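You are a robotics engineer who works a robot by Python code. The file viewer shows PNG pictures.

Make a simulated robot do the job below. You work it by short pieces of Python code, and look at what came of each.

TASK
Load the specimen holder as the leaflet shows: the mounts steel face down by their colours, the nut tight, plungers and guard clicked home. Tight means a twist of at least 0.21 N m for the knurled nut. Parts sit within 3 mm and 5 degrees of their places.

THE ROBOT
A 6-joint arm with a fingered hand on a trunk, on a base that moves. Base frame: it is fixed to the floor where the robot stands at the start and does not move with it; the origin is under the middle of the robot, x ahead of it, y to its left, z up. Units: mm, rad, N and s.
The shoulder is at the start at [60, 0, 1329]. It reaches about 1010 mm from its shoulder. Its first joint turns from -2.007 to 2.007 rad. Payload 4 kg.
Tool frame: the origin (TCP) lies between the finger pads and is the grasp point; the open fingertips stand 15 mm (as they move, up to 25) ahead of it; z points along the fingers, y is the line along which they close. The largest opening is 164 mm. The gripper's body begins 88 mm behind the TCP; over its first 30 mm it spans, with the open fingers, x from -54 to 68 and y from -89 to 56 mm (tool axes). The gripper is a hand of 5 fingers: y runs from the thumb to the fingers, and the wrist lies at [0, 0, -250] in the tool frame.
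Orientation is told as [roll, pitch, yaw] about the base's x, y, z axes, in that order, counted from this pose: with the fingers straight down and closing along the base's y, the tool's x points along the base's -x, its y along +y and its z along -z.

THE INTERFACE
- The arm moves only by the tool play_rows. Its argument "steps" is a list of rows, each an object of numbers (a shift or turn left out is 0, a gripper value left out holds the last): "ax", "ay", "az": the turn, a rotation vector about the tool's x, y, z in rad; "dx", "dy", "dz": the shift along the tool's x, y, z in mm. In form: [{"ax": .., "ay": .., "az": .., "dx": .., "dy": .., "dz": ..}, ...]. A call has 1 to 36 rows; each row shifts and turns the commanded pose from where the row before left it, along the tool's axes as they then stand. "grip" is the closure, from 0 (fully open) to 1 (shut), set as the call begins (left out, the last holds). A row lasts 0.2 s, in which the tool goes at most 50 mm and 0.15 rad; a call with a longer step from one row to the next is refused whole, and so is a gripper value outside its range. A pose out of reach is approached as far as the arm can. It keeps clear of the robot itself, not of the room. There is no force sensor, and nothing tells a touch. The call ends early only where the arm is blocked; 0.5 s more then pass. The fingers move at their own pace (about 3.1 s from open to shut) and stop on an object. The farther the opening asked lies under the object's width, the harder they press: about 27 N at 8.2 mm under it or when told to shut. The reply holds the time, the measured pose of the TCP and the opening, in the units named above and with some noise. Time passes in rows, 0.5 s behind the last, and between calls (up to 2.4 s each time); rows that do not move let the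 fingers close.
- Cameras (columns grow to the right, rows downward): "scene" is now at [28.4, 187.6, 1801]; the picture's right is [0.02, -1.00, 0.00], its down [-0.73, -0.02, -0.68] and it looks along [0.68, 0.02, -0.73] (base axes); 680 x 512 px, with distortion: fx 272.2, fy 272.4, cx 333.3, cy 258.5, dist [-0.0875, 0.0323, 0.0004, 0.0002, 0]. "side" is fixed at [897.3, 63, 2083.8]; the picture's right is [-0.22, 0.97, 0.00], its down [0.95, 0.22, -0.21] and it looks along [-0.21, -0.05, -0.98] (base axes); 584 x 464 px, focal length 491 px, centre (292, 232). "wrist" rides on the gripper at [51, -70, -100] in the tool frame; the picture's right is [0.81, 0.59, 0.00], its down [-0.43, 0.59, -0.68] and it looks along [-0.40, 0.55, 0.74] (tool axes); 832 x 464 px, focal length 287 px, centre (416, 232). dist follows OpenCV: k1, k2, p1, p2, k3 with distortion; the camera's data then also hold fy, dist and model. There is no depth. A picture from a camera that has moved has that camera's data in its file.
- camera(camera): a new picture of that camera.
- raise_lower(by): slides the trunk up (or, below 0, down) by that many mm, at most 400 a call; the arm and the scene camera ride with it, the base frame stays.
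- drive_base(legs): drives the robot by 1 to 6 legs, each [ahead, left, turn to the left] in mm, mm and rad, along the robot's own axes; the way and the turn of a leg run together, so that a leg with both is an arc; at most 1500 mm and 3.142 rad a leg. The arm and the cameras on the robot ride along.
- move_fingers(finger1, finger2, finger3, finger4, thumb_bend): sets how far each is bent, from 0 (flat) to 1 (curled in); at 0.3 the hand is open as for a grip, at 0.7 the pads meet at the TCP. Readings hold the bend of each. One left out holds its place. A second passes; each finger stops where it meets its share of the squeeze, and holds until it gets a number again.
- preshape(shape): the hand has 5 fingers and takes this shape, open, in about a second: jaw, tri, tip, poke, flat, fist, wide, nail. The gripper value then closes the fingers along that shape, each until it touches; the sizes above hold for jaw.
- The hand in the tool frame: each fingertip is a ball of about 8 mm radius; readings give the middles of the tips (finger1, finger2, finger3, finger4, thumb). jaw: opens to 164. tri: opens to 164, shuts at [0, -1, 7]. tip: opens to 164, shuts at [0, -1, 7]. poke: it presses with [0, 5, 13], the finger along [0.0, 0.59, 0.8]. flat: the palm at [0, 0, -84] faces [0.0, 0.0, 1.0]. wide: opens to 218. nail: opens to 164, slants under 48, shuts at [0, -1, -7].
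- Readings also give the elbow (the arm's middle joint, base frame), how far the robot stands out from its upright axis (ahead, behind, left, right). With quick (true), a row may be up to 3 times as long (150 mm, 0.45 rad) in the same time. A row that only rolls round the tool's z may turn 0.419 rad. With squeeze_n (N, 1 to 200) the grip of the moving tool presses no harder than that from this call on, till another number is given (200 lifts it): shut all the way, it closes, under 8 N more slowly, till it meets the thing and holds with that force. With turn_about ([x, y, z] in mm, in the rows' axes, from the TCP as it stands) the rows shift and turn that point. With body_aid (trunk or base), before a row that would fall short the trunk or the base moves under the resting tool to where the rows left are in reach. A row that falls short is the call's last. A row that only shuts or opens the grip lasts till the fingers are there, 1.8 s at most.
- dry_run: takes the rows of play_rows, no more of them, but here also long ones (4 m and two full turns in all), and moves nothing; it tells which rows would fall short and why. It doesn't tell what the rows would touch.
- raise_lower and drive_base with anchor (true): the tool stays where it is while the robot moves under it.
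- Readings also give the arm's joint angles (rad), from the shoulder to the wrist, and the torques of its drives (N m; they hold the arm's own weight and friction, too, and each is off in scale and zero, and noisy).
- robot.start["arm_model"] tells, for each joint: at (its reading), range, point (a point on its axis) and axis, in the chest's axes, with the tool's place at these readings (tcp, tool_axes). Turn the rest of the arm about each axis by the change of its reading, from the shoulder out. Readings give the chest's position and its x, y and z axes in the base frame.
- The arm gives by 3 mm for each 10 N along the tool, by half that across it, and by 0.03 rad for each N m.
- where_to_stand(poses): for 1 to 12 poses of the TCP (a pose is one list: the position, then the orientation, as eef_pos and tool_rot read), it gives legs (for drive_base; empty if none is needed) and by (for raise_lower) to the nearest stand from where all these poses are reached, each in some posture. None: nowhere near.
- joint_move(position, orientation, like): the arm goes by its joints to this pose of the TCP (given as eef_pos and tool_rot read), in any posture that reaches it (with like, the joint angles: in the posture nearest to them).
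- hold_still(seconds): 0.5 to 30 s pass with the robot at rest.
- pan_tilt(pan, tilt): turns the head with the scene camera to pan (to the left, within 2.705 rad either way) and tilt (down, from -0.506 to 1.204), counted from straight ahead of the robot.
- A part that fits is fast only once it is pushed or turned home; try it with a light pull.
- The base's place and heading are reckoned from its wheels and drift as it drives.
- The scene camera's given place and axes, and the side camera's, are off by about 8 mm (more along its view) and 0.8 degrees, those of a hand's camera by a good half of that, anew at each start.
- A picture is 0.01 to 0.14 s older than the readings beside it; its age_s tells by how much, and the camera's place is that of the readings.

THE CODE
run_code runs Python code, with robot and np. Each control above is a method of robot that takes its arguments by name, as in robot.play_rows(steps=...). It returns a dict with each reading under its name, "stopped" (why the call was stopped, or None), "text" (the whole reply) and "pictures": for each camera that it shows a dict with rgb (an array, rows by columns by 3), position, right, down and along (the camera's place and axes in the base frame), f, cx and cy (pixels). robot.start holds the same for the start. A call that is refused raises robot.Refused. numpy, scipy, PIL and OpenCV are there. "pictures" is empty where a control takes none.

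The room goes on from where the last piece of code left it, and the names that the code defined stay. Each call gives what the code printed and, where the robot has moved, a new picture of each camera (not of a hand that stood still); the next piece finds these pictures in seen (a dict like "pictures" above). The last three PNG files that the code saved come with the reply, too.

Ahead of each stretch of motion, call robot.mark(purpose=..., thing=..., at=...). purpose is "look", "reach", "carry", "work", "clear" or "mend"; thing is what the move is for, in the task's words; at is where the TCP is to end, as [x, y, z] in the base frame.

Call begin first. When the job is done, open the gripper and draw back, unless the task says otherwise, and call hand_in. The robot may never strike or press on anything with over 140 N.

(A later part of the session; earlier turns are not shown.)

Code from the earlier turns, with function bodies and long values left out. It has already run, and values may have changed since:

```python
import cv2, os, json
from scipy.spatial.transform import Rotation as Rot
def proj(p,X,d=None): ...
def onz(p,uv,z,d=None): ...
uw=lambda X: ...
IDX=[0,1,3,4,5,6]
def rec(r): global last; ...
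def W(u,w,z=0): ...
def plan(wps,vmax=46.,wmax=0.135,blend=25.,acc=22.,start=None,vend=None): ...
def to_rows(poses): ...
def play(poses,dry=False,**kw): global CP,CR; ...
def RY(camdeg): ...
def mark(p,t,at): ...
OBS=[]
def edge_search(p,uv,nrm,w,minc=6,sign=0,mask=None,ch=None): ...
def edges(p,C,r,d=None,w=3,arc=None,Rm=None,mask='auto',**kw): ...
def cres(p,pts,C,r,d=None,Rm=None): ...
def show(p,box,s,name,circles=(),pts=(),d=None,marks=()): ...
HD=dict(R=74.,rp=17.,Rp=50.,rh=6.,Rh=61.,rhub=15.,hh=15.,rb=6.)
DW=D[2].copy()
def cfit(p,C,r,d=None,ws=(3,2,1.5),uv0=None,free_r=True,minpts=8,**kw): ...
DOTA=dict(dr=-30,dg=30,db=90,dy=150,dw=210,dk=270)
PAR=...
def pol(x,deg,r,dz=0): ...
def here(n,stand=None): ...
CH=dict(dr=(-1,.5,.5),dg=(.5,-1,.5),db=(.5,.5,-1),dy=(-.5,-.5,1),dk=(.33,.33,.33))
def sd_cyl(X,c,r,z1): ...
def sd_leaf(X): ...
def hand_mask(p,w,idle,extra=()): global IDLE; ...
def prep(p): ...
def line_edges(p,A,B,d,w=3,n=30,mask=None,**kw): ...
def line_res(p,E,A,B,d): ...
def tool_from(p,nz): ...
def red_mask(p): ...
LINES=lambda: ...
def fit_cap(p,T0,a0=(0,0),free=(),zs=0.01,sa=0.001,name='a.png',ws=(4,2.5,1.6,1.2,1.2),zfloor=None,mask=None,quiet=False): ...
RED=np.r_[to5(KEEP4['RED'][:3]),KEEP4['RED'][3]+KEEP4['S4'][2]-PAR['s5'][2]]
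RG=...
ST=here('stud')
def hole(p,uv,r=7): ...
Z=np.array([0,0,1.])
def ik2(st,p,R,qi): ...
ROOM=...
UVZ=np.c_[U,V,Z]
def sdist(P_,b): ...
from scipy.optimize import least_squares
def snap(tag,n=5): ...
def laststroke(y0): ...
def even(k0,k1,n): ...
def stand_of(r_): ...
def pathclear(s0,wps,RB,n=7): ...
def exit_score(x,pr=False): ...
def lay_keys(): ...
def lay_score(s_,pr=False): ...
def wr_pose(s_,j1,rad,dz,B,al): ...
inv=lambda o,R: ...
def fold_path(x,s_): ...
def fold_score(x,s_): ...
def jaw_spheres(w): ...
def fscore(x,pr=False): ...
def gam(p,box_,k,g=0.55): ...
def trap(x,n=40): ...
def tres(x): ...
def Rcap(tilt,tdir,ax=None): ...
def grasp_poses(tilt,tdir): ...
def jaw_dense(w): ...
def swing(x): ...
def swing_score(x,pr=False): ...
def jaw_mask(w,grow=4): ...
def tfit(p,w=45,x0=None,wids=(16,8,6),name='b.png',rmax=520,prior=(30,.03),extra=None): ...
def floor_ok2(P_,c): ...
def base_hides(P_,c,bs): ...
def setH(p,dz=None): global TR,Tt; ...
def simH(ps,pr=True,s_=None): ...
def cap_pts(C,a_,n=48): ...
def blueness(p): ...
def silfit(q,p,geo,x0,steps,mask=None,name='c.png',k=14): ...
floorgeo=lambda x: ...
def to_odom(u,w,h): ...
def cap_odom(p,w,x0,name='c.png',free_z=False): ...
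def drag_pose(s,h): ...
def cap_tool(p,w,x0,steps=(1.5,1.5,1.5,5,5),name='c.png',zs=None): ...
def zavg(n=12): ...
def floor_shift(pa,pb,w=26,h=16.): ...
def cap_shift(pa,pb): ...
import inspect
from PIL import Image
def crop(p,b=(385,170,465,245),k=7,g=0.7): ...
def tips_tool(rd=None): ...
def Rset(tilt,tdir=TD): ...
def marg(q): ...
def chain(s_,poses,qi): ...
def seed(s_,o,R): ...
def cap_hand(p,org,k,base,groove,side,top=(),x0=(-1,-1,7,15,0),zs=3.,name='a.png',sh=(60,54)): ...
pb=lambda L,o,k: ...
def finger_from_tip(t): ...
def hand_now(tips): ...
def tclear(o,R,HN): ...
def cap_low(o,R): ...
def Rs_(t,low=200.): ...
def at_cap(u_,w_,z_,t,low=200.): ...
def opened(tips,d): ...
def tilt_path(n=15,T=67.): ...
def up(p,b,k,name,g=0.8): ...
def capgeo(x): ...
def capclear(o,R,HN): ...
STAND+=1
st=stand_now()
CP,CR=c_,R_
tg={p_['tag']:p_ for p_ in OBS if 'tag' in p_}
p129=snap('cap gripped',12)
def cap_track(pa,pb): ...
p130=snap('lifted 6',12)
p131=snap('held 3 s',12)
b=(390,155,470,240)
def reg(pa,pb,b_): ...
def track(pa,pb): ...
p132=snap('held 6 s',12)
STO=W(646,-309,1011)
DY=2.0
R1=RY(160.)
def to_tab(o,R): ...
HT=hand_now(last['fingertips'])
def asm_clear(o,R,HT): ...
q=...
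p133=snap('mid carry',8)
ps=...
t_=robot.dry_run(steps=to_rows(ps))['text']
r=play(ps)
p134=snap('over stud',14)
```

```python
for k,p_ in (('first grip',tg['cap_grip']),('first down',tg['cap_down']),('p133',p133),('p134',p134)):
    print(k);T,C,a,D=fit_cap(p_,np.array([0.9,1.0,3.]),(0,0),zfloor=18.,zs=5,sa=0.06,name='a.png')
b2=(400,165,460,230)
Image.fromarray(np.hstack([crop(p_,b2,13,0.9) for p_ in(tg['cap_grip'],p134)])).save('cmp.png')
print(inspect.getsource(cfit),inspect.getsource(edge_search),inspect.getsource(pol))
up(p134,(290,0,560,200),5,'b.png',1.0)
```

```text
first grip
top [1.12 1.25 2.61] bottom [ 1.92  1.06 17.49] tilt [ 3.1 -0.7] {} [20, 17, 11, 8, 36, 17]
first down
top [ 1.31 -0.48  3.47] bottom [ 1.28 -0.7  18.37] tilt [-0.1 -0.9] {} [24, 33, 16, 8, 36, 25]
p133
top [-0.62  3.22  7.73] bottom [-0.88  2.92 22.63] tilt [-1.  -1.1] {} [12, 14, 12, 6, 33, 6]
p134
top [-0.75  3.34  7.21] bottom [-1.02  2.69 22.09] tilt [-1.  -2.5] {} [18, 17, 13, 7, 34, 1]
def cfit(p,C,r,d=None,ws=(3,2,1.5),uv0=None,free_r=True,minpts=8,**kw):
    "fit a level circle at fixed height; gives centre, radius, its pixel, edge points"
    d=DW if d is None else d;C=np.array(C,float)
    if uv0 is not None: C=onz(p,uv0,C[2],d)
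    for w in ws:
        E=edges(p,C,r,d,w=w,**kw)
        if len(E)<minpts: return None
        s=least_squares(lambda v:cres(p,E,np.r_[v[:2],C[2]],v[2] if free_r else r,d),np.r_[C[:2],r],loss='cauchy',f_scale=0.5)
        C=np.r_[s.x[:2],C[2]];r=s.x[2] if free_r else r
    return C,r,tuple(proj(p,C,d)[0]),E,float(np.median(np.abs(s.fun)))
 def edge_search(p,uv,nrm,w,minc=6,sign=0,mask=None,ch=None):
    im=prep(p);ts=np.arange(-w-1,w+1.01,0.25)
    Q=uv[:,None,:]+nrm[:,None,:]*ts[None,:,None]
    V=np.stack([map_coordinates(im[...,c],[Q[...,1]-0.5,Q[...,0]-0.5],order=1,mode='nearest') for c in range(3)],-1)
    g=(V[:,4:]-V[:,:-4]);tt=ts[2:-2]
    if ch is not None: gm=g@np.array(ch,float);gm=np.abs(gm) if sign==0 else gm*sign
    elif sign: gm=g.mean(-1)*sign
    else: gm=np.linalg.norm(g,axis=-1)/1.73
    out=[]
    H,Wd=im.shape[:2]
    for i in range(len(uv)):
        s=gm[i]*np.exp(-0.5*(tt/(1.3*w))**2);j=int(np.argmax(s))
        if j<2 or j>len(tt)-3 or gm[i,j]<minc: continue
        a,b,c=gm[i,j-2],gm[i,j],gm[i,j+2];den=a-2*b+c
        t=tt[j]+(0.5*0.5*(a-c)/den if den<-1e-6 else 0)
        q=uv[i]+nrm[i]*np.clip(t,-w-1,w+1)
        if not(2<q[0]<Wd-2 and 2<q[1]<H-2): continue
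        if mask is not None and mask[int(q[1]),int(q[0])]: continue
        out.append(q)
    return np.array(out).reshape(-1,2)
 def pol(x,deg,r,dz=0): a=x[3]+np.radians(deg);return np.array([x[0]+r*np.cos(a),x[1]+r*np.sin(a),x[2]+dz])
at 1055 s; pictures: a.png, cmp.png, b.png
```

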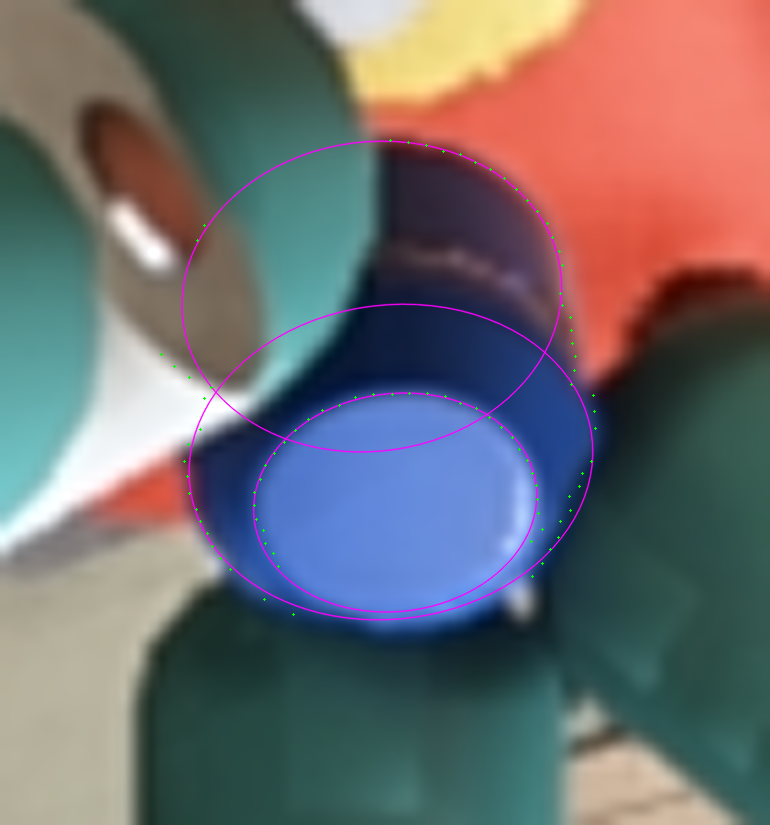

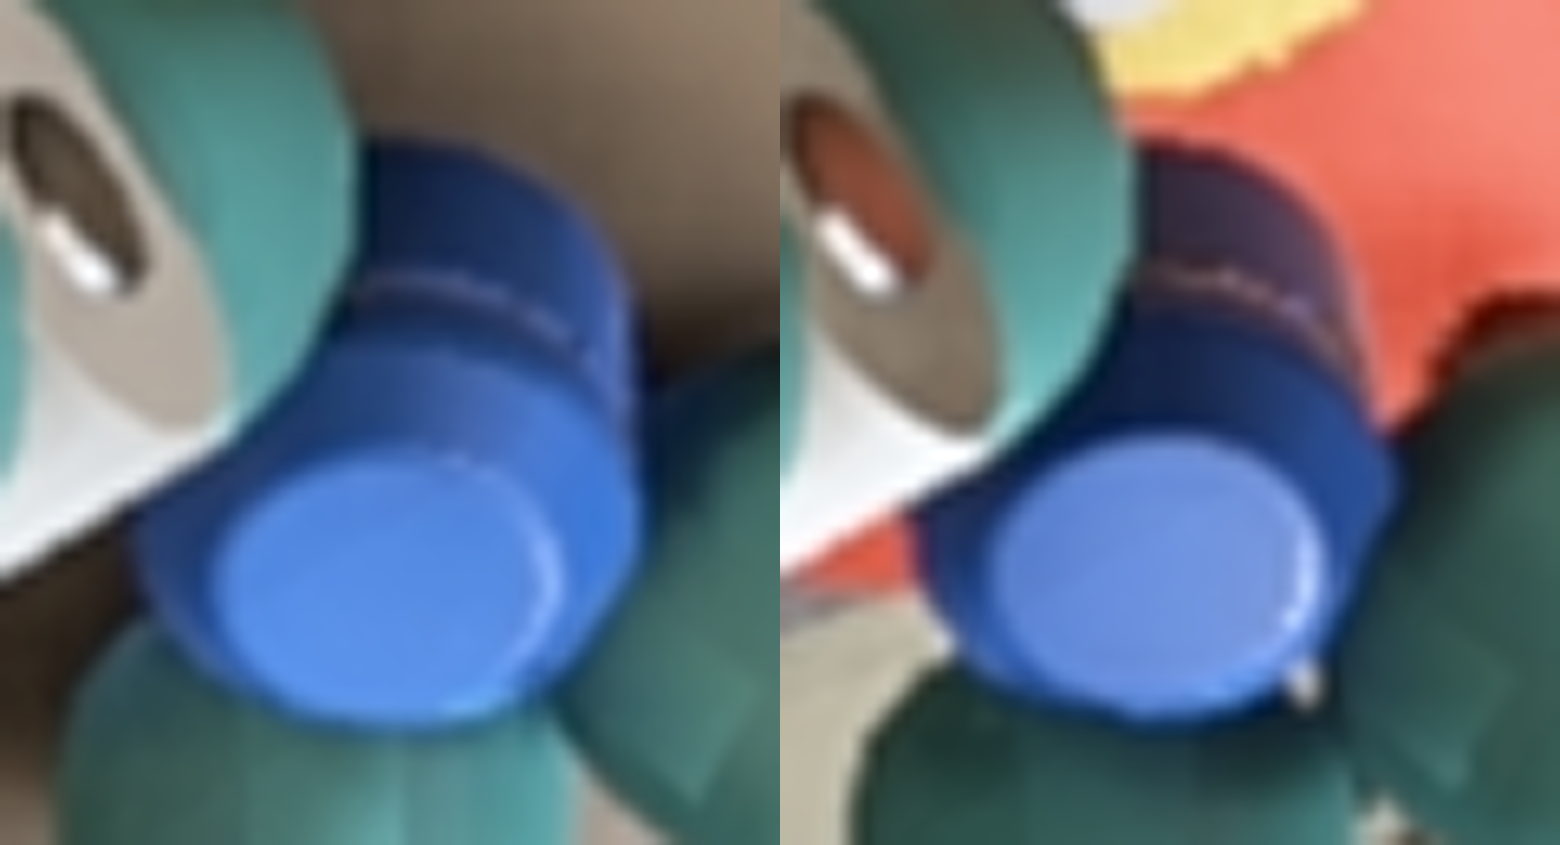

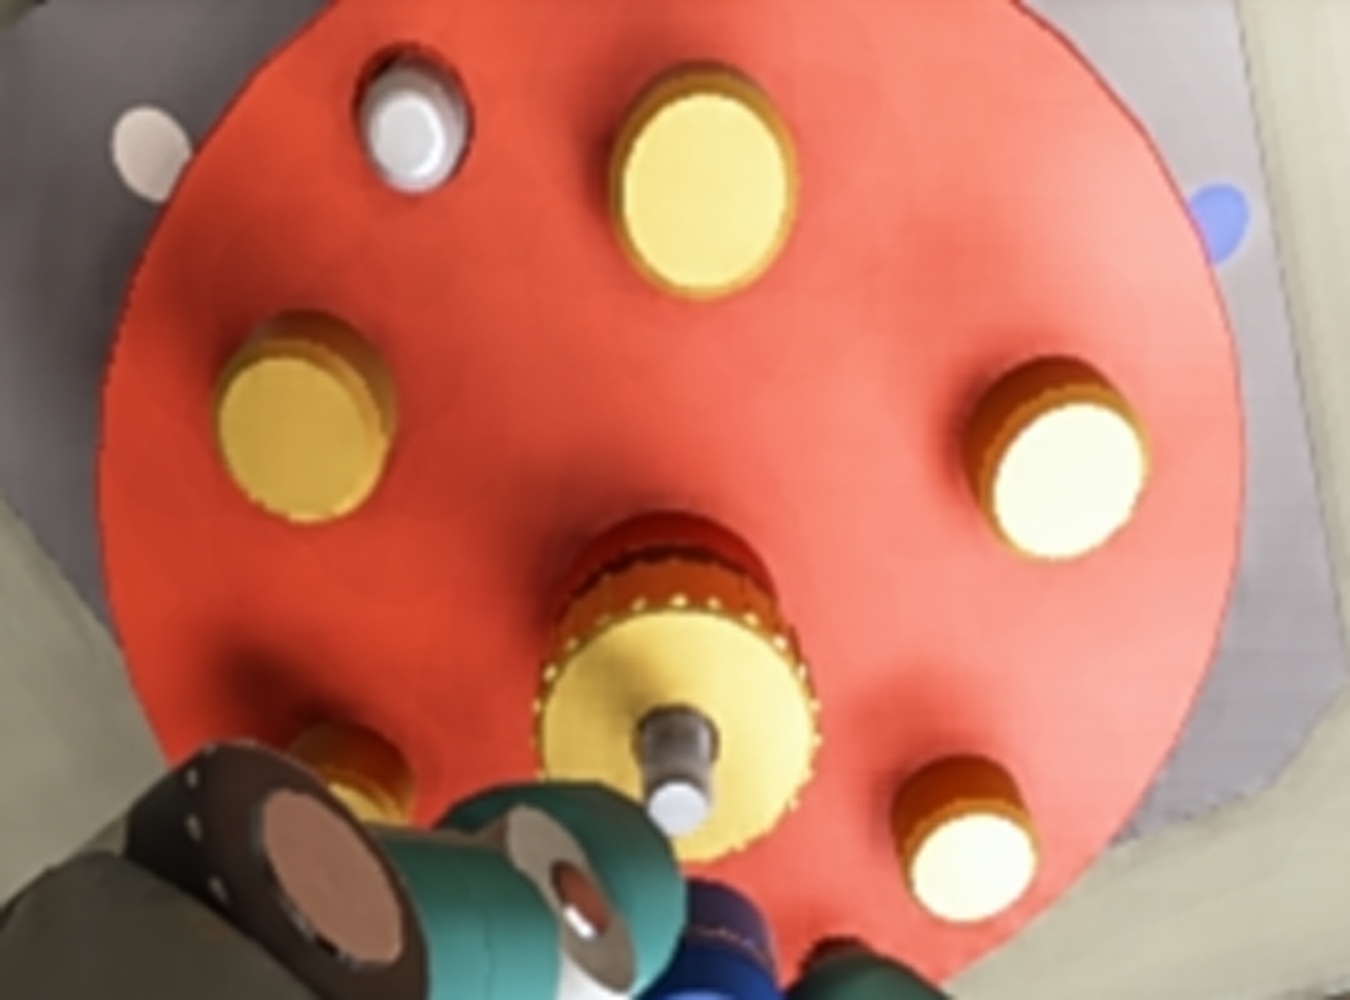

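```python
hole_px=hole
def hole(i): return pol(RED,30+60*i,49.96)
PAR['s%d'%STAND]=PAR['s5'].copy()
def tab_view(p):
    M=Rot.from_rotvec([0,0,-np.radians(DY)]).as_matrix();q={k:v for k,v in p.items() if k not in('f32','teal','nz','occ')}
    q['position']=M@(np.array(p['position'])-STO)+ST
    for k in('right','down','along'): q[k]=M@np.array(p[k])
    return q
v=tab_view(p134)
hd=lambda i:hole(i)+[0,0,13.7]
show(v,(290,0,560,200),5,'a.png',[(RG['rim'][:3],RG['rim'][3]),(RG['hA'],3.35),(ST,3.2),(np.r_[ST[:2],996.2],15.5)]+[(hd(i),8.6) for i in range(6)]+[(here(k),5) for k in DOTA])
print([(i,p_['tag'],'nz' in p_) for i,p_ in enumerate(OBS) if 'tag' in p_ and 240<p_['read']['time_s']<456])
```

```text
[(88, 'nut_above', False), (89, 'nut_held', False), (90, 'nut_hover', True), (91, 'nut_set', True), (92, 'nut_set2', True), (93, 'nut_set3', True), (94, 'nut_set4', True), (95, 'nut_set5', True), (96, 'nut_set6', True), (97, 'nut_set7', True), (98, 'nut_set8', True), (99, 'nut_t1', True), (100, 'nut_t2', True), (101, 'nut_free1', True), (102, 'nut_t3', True), (103, 'nut_t4', True), (104, 'nut_free2', True), (105, 'nut_t5', True), (106, 'nut_t6', True), (107, 'nut_t6', True), (108, 'nut_t6', True), (109, 'nut_free3', True), (110, 'nut_u0', False), (111, 'nut_u', False), (112, 'nut_u', False), (113, 'nut_u', False), (114, 'nut_u', False), (115, 'nut_u', False), (116, 'nut_u', False), (117, 'nut_free4', True), (118, 'nut_v0', False), (119, 'nut_v', False), (120, 'nut_v', False), (121, 'nut_v', False), (122, 'nut_tight', True), (123, 'left2_arrive', False), (124, 'p3_above', False), (125, 'p3_down', False), (126, 'p3_grip', False), (127, 'p3_hover', True), (128, 'p3_in', True), (129, 'p3_in2', True), (130, 'p3_in3', True), (131, 'p3_in4', True), (132, 'p3_in5', True), (133, 'p3_in6',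 True), (134, 'p3_pull', True), (135, 'p3_pull2', True), (136, 'p3_home', True), (137, 'p3_pull3', True), (138, 'p3_free', True), (139, 'p3_re', True), (140, 'p3_home2', True), (141, 'p3_home3', True), (142, 'p3_pull4', True), (143, 'p3_pull5', True), (144, 'q1_left', True), (145, 'p6_above', False), (146, 'p6_down', False), (147, 'p6_grip', False), (148, 'p6_hover', True), (149, 'p6_in', True), (150, 'p6_home', True), (151, 'p6_free', True), (152, 'p6_re', True), (153, 'p6_home', True), (154, 'p6_pull', True), (155, 'p6_pull2', True), (156, 'q4_left', True), (157, 'p2_above', False), (158, 'p2_down', False), (159, 'p2_near', False), (160, 'p2_grip', False), (161, 'p2_open', False), (162, 'p2_grip', False), (163, 'p2_hover', True), (164, 'p2_in', True), (165, 'p2_home', True), (166, 'p2_pull', True), (167, 'q0_left', True), (168, 'p5_above', False), (169, 'p5_down', False), (170, 'p5_grip', False), (171, 'p5_hover', True), (172, 'p5_in', True), (173, 'p5_home', True), (174, 'p5_pull', True), (175, 'q2_left', True), (176, 'p4_above', False), (177, 'p4_down', False), (178, 'p4_grip', False), (179, 'p4_hover', True), (180, 'p4_in', True), (181, 'p4_home', True), (182, 'p4_pull', True), (183, 'p4_pull2', True), (184, 'q5_left', True), (185, 'p1_above', False), (186, 'p1_down', False), (187, 'p1_grip', False), (188, 'p1_hover', True), (189, 'p1_in', True), (190, 'p1b_hover', True), (191, 'p1_in2', True), (192, 'p1_in3', True), (193, 'p1_home', True), (194, 'p1_pull', True), (195, 'q3_left', True), (196, 'cap_arrive', False)]
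at 1055 s; pictures: a.png
```

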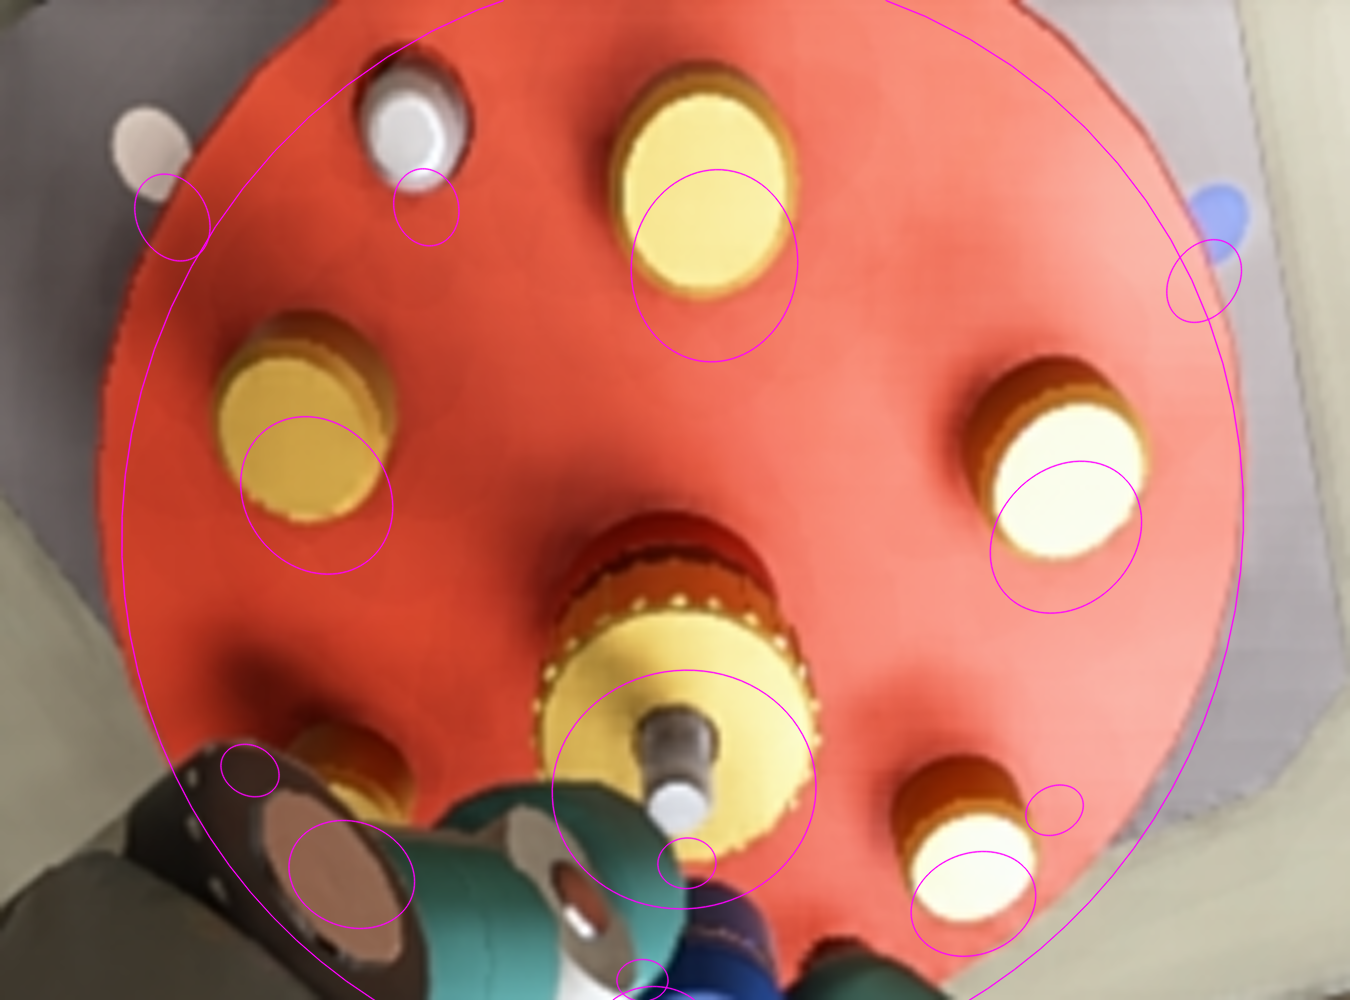

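```python
pix=lambda L:np.array([290,0])+(np.array(L,float)+0.5)/5
order=[int(np.argmin([np.linalg.norm(proj(v,hd(i),DW)[0]-u_) for i in range(6)])) for u_ in pix([(715,265),(317,495),(1065,537),(973,903)])];print(order)
obsP=[(hd(i),u_) for i,u_ in zip(order,pix([(705,190),(301,438),(1066,480),(971,866)]))]+[(RG['hA'],pix([(406,130)])[0]),(ST,pix([(678,807)])[0]),(here('dw'),pix([(152,154)])[0])]
def mv(v,x):
    "picture v moved by a planar shift, a height and a yaw about the stud"
    M=Rot.from_rotvec([0,0,x[3]]).as_matrix();q={k:w for k,w in v.items()}
    q['position']=M@(v['position']-ST)+ST+x[:3]
    for k in('right','down','along'): q[k]=M@v[k]
    return q
s=least_squares(lambda x:np.concatenate([proj(mv(v,x),X,DW)[0]-u_ for X,u_ in obsP]),np.zeros(4),x_scale=[1,1,1,.01]);print(s.x,s.fun.round(1))
DY=DY-np.degrees(s.x[3]);o_t=tool_from(mv(v,s.x),np.zeros(6))[0];o_o=tool_from(p134,np.zeros(6))[0]
STO=o_o-Rot.from_rotvec([0,0,np.radians(DY)]).as_matrix()@(o_t-ST);print(DY,uw(STO))
def asm_fit(p,prev=None,name='a.png',tilt=0.002,quiet=False,box=(290,0,560,220),held=True):
    v=tab_view(p);prep(v);nz=np.zeros(6);im=v['rgb'].astype(float)
    occ=cv2.dilate((hand_mask(v,last['grip_width'] if held is not None else 60,0.15)|((im[...,2]>im[...,0]+25)&(im[...,2]>im[...,1]+15)&(im[...,0]<150))).astype(np.uint8),np.ones((5,5),np.uint8))>0
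    for w in (5,3,1.6,1.2):
        d=DW+nz;F=[('rim',RG['rim'][:3],RG['rim'][3],edges(v,RG['rim'][:3],RG['rim'][3],d,w=w,arc=(58,180),mask=occ,ch=(-1,0.5,0.5),sign=1,minc=12))]
        for i in range(6): F.append(('h%d'%i,HD[i],RH,edges(v,HD[i],RH,d,w=w,mask=occ,ch=(0,0.7,0.3),sign=-1,minc=10)))
        F.append(('nut',NT,RN,edges(v,NT,RN,d,w=w,mask=occ,ch=(0,0.7,0.3),sign=-1,minc=10)))
        F.append(('hA',RG['hA'],3.35,edges(v,RG['hA'],3.35,d,w=min(w,2),mask=occ,sign=-1) if w<2 else np.zeros((0,2))))
        for k in DOTA:
            uv=proj(v,here(k),d)[0]
            if 5<uv[0]<827 and 5<uv[1]<380 and w<4: F.append((k,here(k),5.,edges(v,here(k),5.,d,w=w,mask=occ|red_mask(v),ch=CH.get(k),sign=1 if k in CH else (-1 if k=='dw' else 0))))
        LE=[line_edges(v,A,B,d,w=w,n=60,mask=occ|red_mask(v)) for A,B in LINES()] if w<2 else []
        def res(y):
            d=DW+y[:6];rr=[np.arcsinh(cres(v,E,C,r+(y[6] if n_[0]=='h' and n_!='hA' else y[7] if n_=='nut' else 0),d)/0.3)/np.sqrt(max(len(E),1)/(12 if n_=='rim' else 3)) for n_,C,r,E in F]
            rr+=[np.arcsinh(line_res(v,E,A,B,d)/0.4)/np.sqrt(max(len(E),1)/3) for E,(A,B) in zip(LE,LINES())]
            return np.concatenate(rr+[y[:3]/5,y[3:6]/tilt/np.array([1,1,1]),y[6:]/0.5])
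        y=least_squares(res,np.r_[nz,0,0],x_scale=[1,1,1,.002,.002,.002,1,1],loss='soft_l1').x;nz=y[:6]
    o,R=tool_from(v,nz)
    if not quiet:
        show(v,box,5,name,[(C,r) for n_,C,r,E in F]+[(ST,3.2)],pts=[E for n_,C,r,E in F if len(E)]+[E for E in LE if len(E)],d=DW+nz)
        print('nz',nz[:3].round(2),(nz[3:]*1e3).round(1),'dr',y[6:].round(2),{n_:len(E) for n_,C,r,E in F if len(E)},'stud top in tool',(R.T@(ST-o)).round(2),'axis',(R.T@-Z)[:2].round(4))
    return o,R,v,nz
HD=[hd(i) for i in range(6)];RH=8.9;NT=np.r_[ST[:2],996.2];RN=15.8
o,R,v,nz=asm_fit(p134)
print('stud top from its own pixel',R.T@(onz(v,pix([(678,807)])[0],ST[2],DW+nz)-o))
```

```text
[2, 3, 1, 0]
[6.53 1.74 0.   0.  ] [ 0.1  0.5 -0.7 -0.7  0.1 -0.1  0.1 -0.4  0.5 -0.4 -0.2  0.4  0.1  0.7]
1.9110523571173932 [ 639.35 -307.82 1011.  ]
nz [-0.21 -1.31 -0.09] [-4.4  1.8 -0.5] dr [-0.59 -0.06] {'rim': 72, 'h0': 49, 'h1': 53, 'h2': 49, 'h3': 41, 'nut': 72, 'hA': 20, 'db': 9, 'dw': 12} stud top in tool [ 3.21 -4.02 36.25] axis [ 0.01 -0.  ]
stud top from its own pixel [ 3.87 -4.7  36.25]
at 1055 s; pictures: a.png
```

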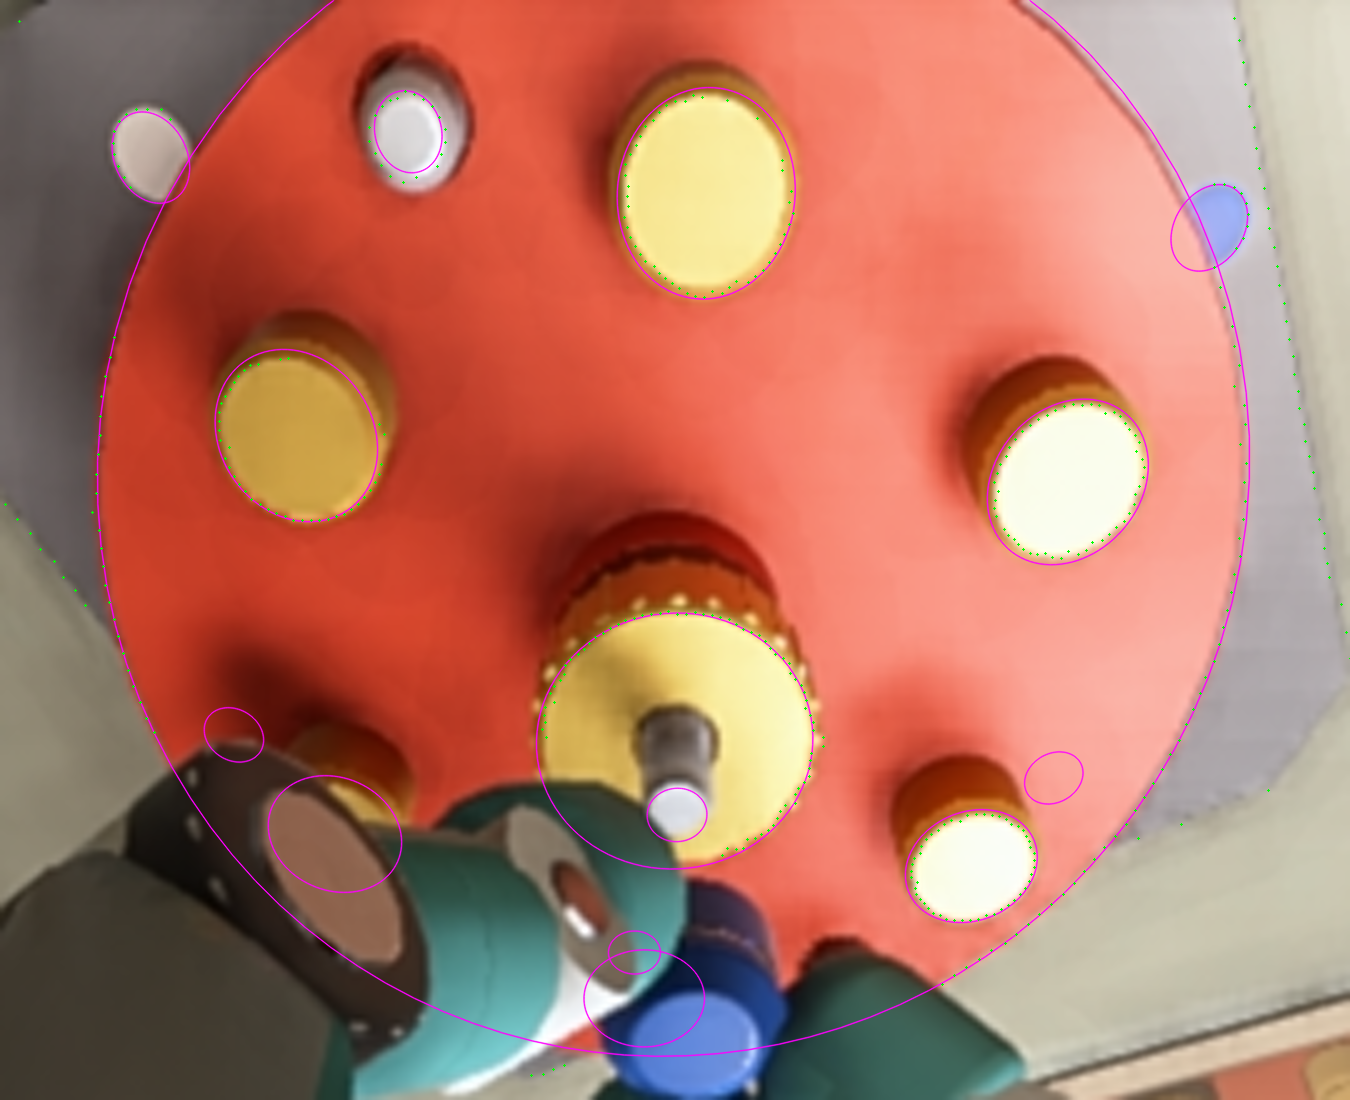

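```python
def tipcentre(ft):
    P_=np.array(ft)[[1,2,4],:2];A=2*(P_[1:]-P_[0]);b_=(P_[1:]**2).sum(1)-(P_[0]**2).sum();c=np.linalg.solve(A,b_);return c,np.linalg.norm(P_[0]-c)
bd=np.array([-51,70.])/np.hypot(51,70);pd_=np.array([bd[1],-bd[0]]);acc=[]
for i,p_ in enumerate(OBS):
    tgn=p_.get('tag','')
    if i<127 or i>194 or 'nz' not in p_ or not any(k in tgn for k in('_in','_home','_pull')): continue
    hi={'p3':1,'p6':4,'p2':0,'p5':2,'p4':5,'p1':3}[tgn[:2]];o_,R_=tool_from(p_,p_['nz']);X=hole(hi);X=np.r_[X[:2],o_[2]-6];h_=R_.T@(X-o_);c,rr=tipcentre(p_['read']['fingertips'])
    e=h_[:2]-c;print(i,tgn,'hole in tool',h_[:2].round(1),'tips',c.round(1),round(rr,1),'diff along/across',round(e@bd,1),round(e@pd_,1),'TCP above plate',round(o_[2]-963.4,1));acc.append((e@bd,e@pd_))
print(np.median(acc,0),np.std(acc,0))
cs=[tipcentre(p_['read']['fingertips'])[0] for p_ in(p129,p130,p131,p132,p133,p134)];print(np.round(cs,1),np.mean(cs,0))
```

```text
128 p3_in hole in tool [1.  1.2] tips [2.1 0.8] 13.1 diff along/across 1.0 -0.7 TCP above plate 30.5
129 p3_in2 hole in tool [1.1 1. ] tips [2.1 0.8] 13.1 diff along/across 0.8 -0.7 TCP above plate 23.5
130 p3_in3 hole in tool [1.1 0.9] tips [1.8 0.6] 13.0 diff along/across 0.6 -0.4 TCP above plate 19.2
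131 p3_in4 hole in tool [1.4 0.8] tips [1.8 0.6] 13.0 diff along/across 0.3 -0.2 TCP above plate 16.2
132 p3_in5 hole in tool [1.2 0.7] tips [1.4 1.2] 12.3 diff along/across -0.3 -0.5 TCP above plate 15.4
133 p3_in6 hole in tool [1.2 0.4] tips [1.2 1.1] 12.2 diff along/across -0.6 -0.4 TCP above plate 15.3
134 p3_pull hole in tool [1.  0.8] tips [1.5 1.2] 12.4 diff along/across -0.1 -0.7 TCP above plate 16.2
135 p3_pull2 hole in tool [0.3 0.4] tips [1.3 0.7] 12.6 diff along/across 0.4 -1.0 TCP above plate 20.8
136 p3_home hole in tool [0.9 0.8] tips [1.3 0.7] 12.6 diff along/across 0.3 -0.3 TCP above plate 15.4
137 p3_pull3 hole in tool [0.5 0.2] tips [1.3 0.7] 12.6 diff along/across 0.0 -0.9 TCP above plate 17.9
140 p3_home2 hole in tool [2.  1.5] tips [2.3 1.6] 11.3 diff along/across 0.2 -0.3 TCP above plate 16.4
141 p3_home3 hole in tool [2.2 1.3] tips [2.3 1.6] 11.3 diff along/across -0.2 -0.3 TCP above plate 15.8
142 p3_pull4 hole in tool [2.1 1.4] tips [2.9 1.4] 11.2 diff along/across 0.5 -0.6 TCP above plate 16.8
143 p3_pull5 hole in tool [2.1 1.5] tips [2.9 1.4] 11.2 diff along/across 0.6 -0.5 TCP above plate 17.3
149 p6_in hole in tool [0.  1.3] tips [-0.7  0.7] 12.6 diff along/across 0.0 0.9 TCP above plate 25.9
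150 p6_home hole in tool [0.3 1.3] tips [0.4 1.2] 13.0 diff along/across 0.2 -0.0 TCP above plate 15.6
153 p6_home hole in tool [1.7 1.6] tips [1.6 1.4] 11.3 diff along/across 0.1 0.1 TCP above plate 15.1
154 p6_pull hole in tool [1.4 1.7] tips [2.2 1.3] 11.3 diff along/across 0.8 -0.3 TCP above plate 16.1
155 p6_pull2 hole in tool [1.8 2.1] tips [0.8 2.2] 11.3 diff along/across -0.7 0.7 TCP above plate 16.6
164 p2_in hole in tool [0.6 1.2] tips [1.3 0.7] 12.8 diff along/across 0.8 -0.3 TCP above plate 32.2
165 p2_home hole in tool [1.2 0.8] tips [2.4 1.3] 11.7 diff along/across 0.3 -1.3 TCP above plate 16.3
166 p2_pull hole in tool [1.3 0.7] tips [1. 1.] 11.2 diff along/across -0.5 0.0 TCP above plate 17.0
172 p5_in hole in tool [0.7 0.2] tips [0.2 0.6] 11.8 diff along/across -0.6 0.2 TCP above plate 31.6
173 p5_home hole in tool [-0.2 -1. ] tips [-0.8  0.2] 11.5 diff along/across -1.4 -0.2 TCP above plate 16.2
174 p5_pull hole in tool [-0.  -0.9] tips [-0.8  1.5] 10.8 diff along/across -2.4 -0.8 TCP above plate 18.0
180 p4_in hole in tool [-1.8  1.3] tips [1.6 1.4] 11.9 diff along/across 1.9 -2.8 TCP above plate 31.2
181 p4_home hole in tool [-0.5  0.6] tips [0.6 1.2] 11.1 diff along/across 0.2 -1.3 TCP above plate 16.3
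182 p4_pull hole in tool [-0.7  1. ] tips [-0.3  1.3] 11.2 diff along/across -0.0 -0.4 TCP above plate 17.2
183 p4_pull2 hole in tool [-0.7  1.2] tips [0.9 1.1] 11.0 diff along/across 1.1 -1.3 TCP above plate 17.7
189 p1_in hole in tool [ 0.5 -0.3] tips [ 1.7 -0.3] 12.4 diff along/across 0.6 -1.0 TCP above plate 37.2
191 p1_in2 hole in tool [ 1.2 -0.6] tips [ 1.9 -0.3] 11.3 diff along/across 0.2 -0.8 TCP above plate 35.5
192 p1_in3 hole in tool [ 1.5 -0.6] tips [ 1.2 -0.1] 11.5 diff along/across -0.6 -0.1 TCP above plate 28.7
193 p1_home hole in tool [ 2.4 -1.4] tips [ 1.2 -0.7] 10.9 diff along/across -1.3 0.5 TCP above plate 14.3
194 p1_pull hole in tool [ 2.3 -1. ] tips [1.4 0.3] 11.7 diff along/across -1.5 -0.0 TCP above plate 15.0
[ 0.16 -0.42] [0.82 0.66]
[[0.5 1. ]
 [0.8 1.1]
 [1.7 0.8]
 [1.9 0.9]
 [1.9 0.7]
 [1.2 0.6]] [1.33 0.85]
at 1055 s; pictures: none, as the robot has not moved
```

```python
CB=np.array([0.7,0.9,18.7]);STT=np.r_[ST[:2],1009.8];RH=8.35
def to_stud(o,R,gap):
    "shift in the odometry frame that brings the cap's mouth this far above the stud's top"
    return Rot.from_rotvec([0,0,np.radians(DY)]).as_matrix()@(STT+[0,0,gap]-(o+R@CB))
d=to_stud(o,R,3.5);print(d,np.round((R.T@-Z)[:2]*1e3,1))
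t=CP+d
ps=[(CP+np.r_[d[:2]*a_,d[2]*b_],CR) for a_,b_ in((0.5,0.2),(0.95,0.55),(1,0.87),(1,1))]
mark('carry','guard cap',t-[0,0,17])
r=play(ps);print(r['fingertips'],r['grip_width'],r['joint torques'])
p135=snap('3 over stud',14);o,R,v,nz=asm_fit(p135);print('to go',to_stud(o,R,0),R.T@(STT-o)-CB)
T,C,a,D=fit_cap(p135,np.array([0.9,1.0,3.8]),(0,0),zfloor=18.7,zs=0.05,sa=0.06,name='b.png')
Image.fromarray(np.hstack([crop(p_,(385,135,475,240),7) for p_ in(p134,p135)])).save('cmp.png')
```

```text
[ -5.21  -1.59 -15.27] [ 7.  -1.8]
t 1056.2 cmd [ 710.71   14.67 1033.73] err [-0.41  1.83 -0.33] rot err mrad [-3.61 -1.99 -0.54] w 11.4
[[102.2, -32.8, -1.9], [10.0, 12.4, 6.5], [-8.1, 11.7, 7.3], [-93.3, -30.0, 3.4], [0.1, -13.8, 7.2]] 11.4 [1.09, -18.84, 1.38, -10.52, 0.0, -0.03, 0.07]
3 over stud 367 cam in cmd [  51.6   -68.78 -101.07] rot [-0.02 -4.85  0.68]
nz [-0.26 -2.02 -0.13] [-3.6 -1.2 -1.5] dr [-0.13  0.05] {'rim': 70, 'h0': 35, 'h1': 55, 'h2': 59, 'h3': 44, 'nut': 45, 'hA': 23, 'db': 10, 'dw': 13} stud top in tool [-1.03 -1.13 21.87] axis [ 0.01 -0.  ]
to go [-0.29 -2.67 -4.36] [-1.72 -2.04  4.37]
top [0.46 1.28 3.82] bottom [ 0.12  1.01 18.72] tilt [-1.3 -1.1] {} [23, 16, 12, 8, 33, 3]
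at 1056 s; pictures: scene, wrist, side, a.png, b.png, cmp.png
```

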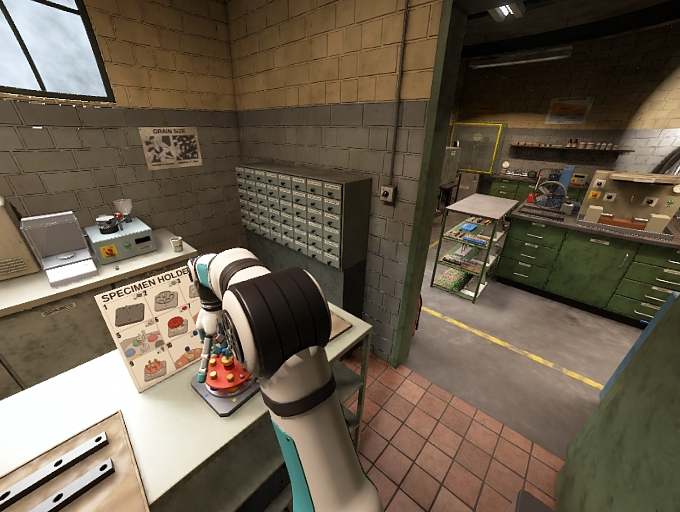

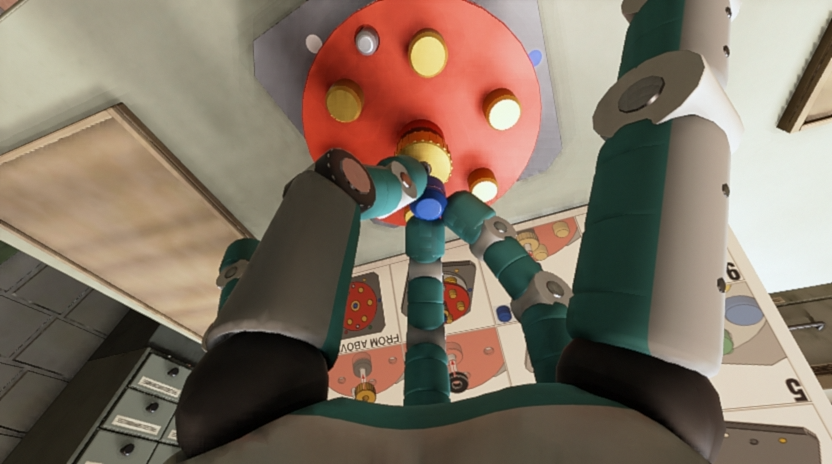

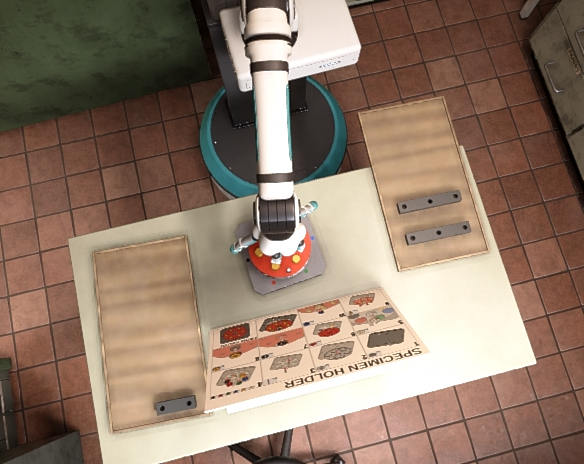

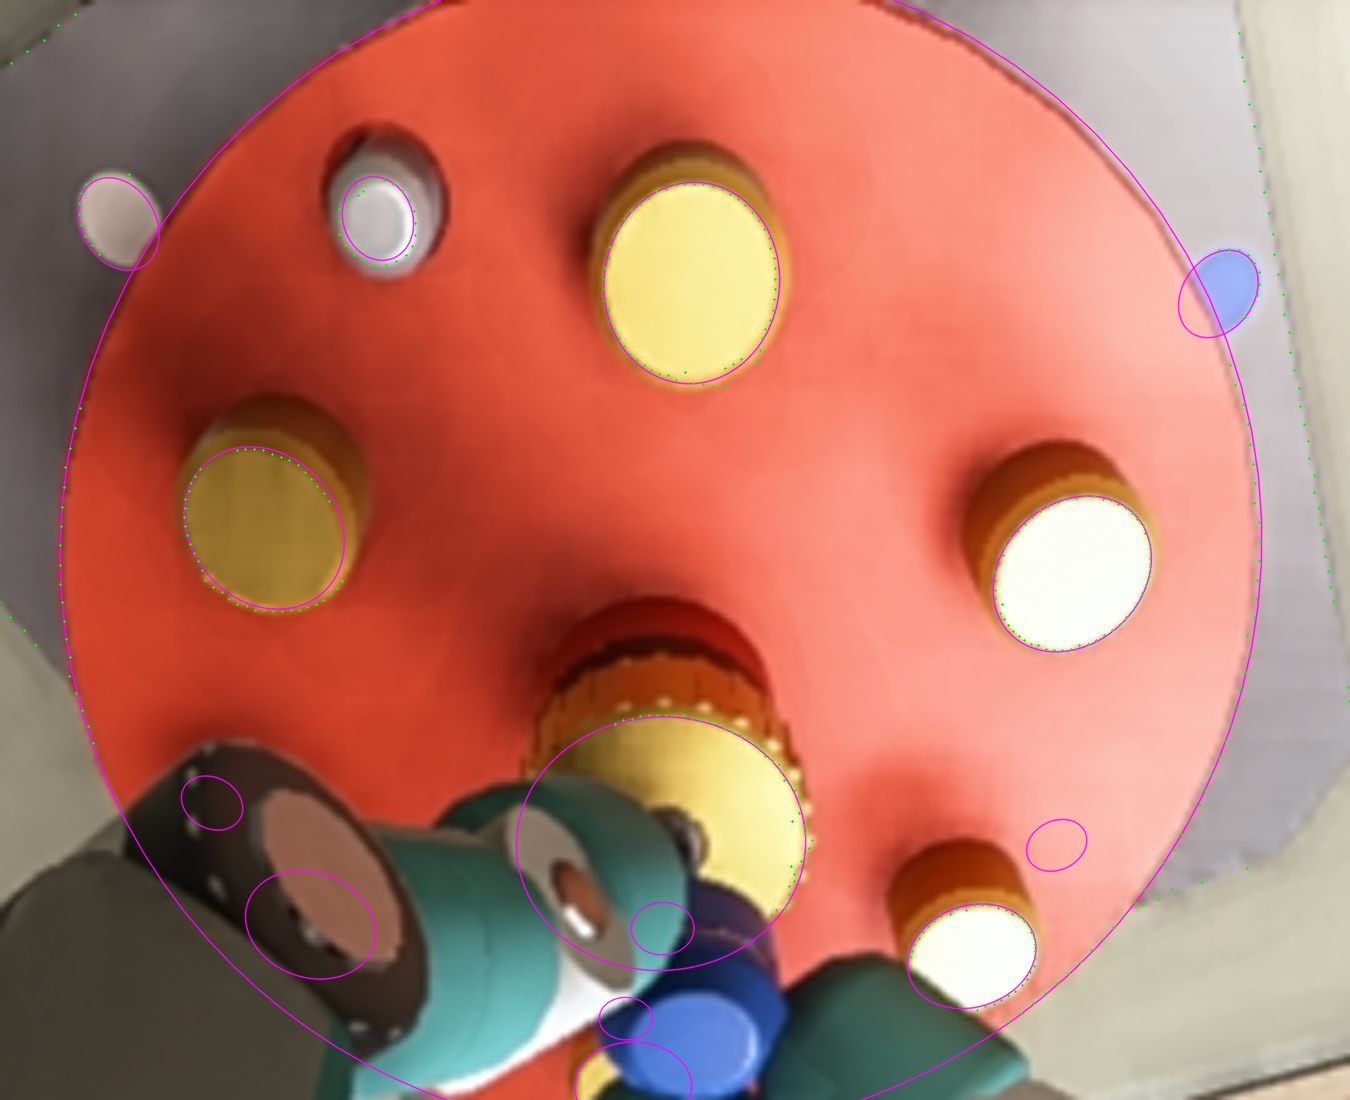

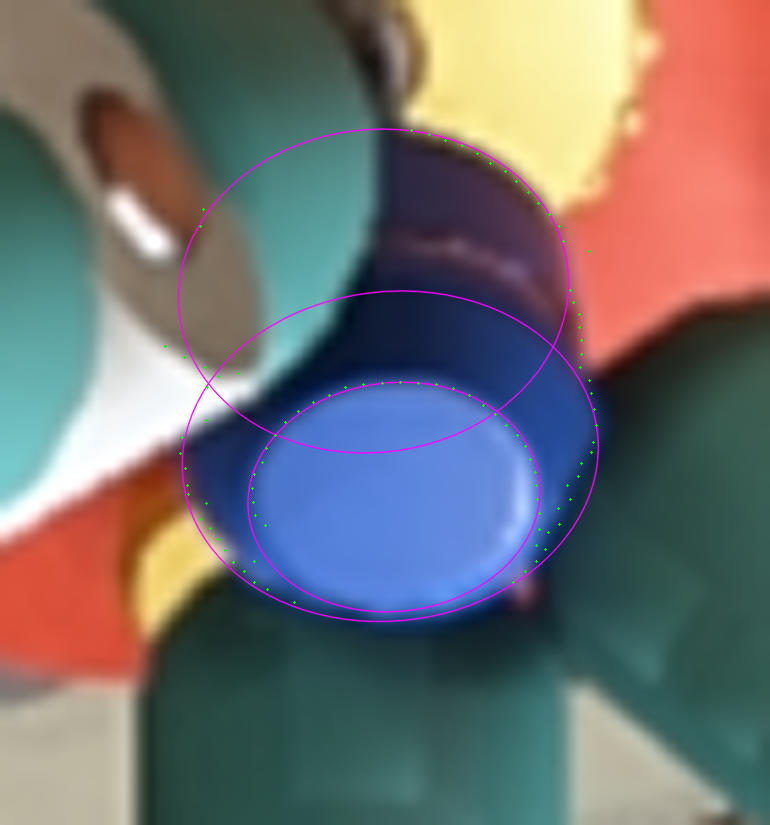

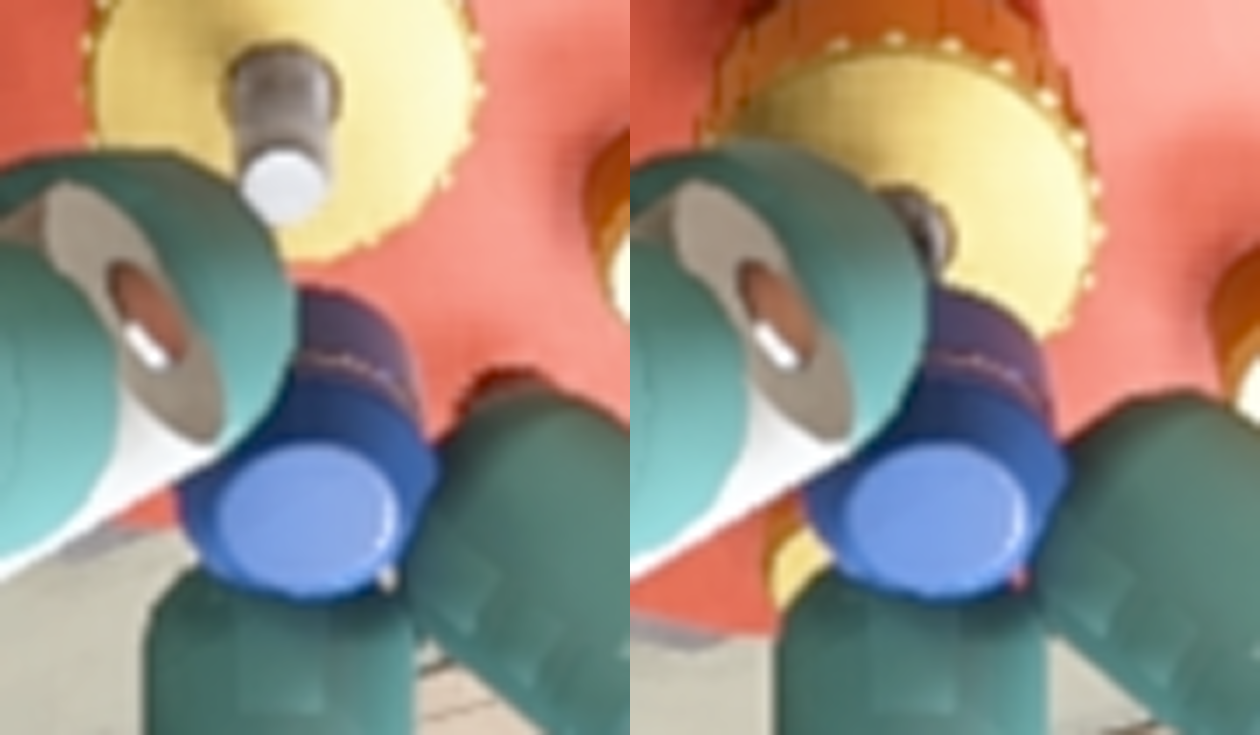

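```python
CB=np.array([0.4,0.95,18.7])
d=to_stud(o,R,2.6);print(d)
r=play([(CP+d*[1,1,0.6],CR),(CP+d,CR)]);print(r['fingertips'],np.degrees(r['joint angles']).round(2))
p136=snap('2.5 over stud',14);o,R,v,nz=asm_fit(p136);print('to go',to_stud(o,R,0),R.T@(STT-o)-CB)
T,C,a,D=fit_cap(p136,np.array([0.5,1.2,3.8]),(0,0),zfloor=18.7,zs=0.05,sa=0.06,name='b.png')
```

```text
[-0.54 -2.48 -1.76]
t 1056.7 cmd [ 710.17   12.19 1031.97] err [-0.17  0.71 -0.57] rot err mrad [-3.61 -1.99 -0.54] w 11.4
[[102.2, -32.8, -1.9], [10.0, 12.4, 6.5], [-8.1, 11.7, 7.3], [-93.3, -30.0, 3.4], [0.1, -13.8, 7.2]] [ 12.89  20.51   0.    90.81  -0.17  68.58 -25.78]
2.5 over stud 368 cam in cmd [  51.23  -70.31 -101.13] rot [ 0.69 -6.38  1.67]
nz [-0.65 -1.16 -0.13] [-2.7  0.5 -1.5] dr [-0.18 -0.05] {'rim': 68, 'h0': 38, 'h1': 54, 'h2': 60, 'h3': 51, 'nut': 49, 'hA': 22, 'db': 10, 'dw': 14} stud top in tool [ 1.47  2.28 20.7 ] axis [ 0.01 -0.  ]
to go [ 0.26  1.68 -3.2 ] [1.08 1.33 3.19]
top [0.5  1.25 3.83] bottom [ 0.01  0.71 18.71] tilt [-1.9 -2.1] {} [21, 13, 13, 8, 33, 2]
at 1057 s; pictures: scene, wrist, side, a.png, b.png
```

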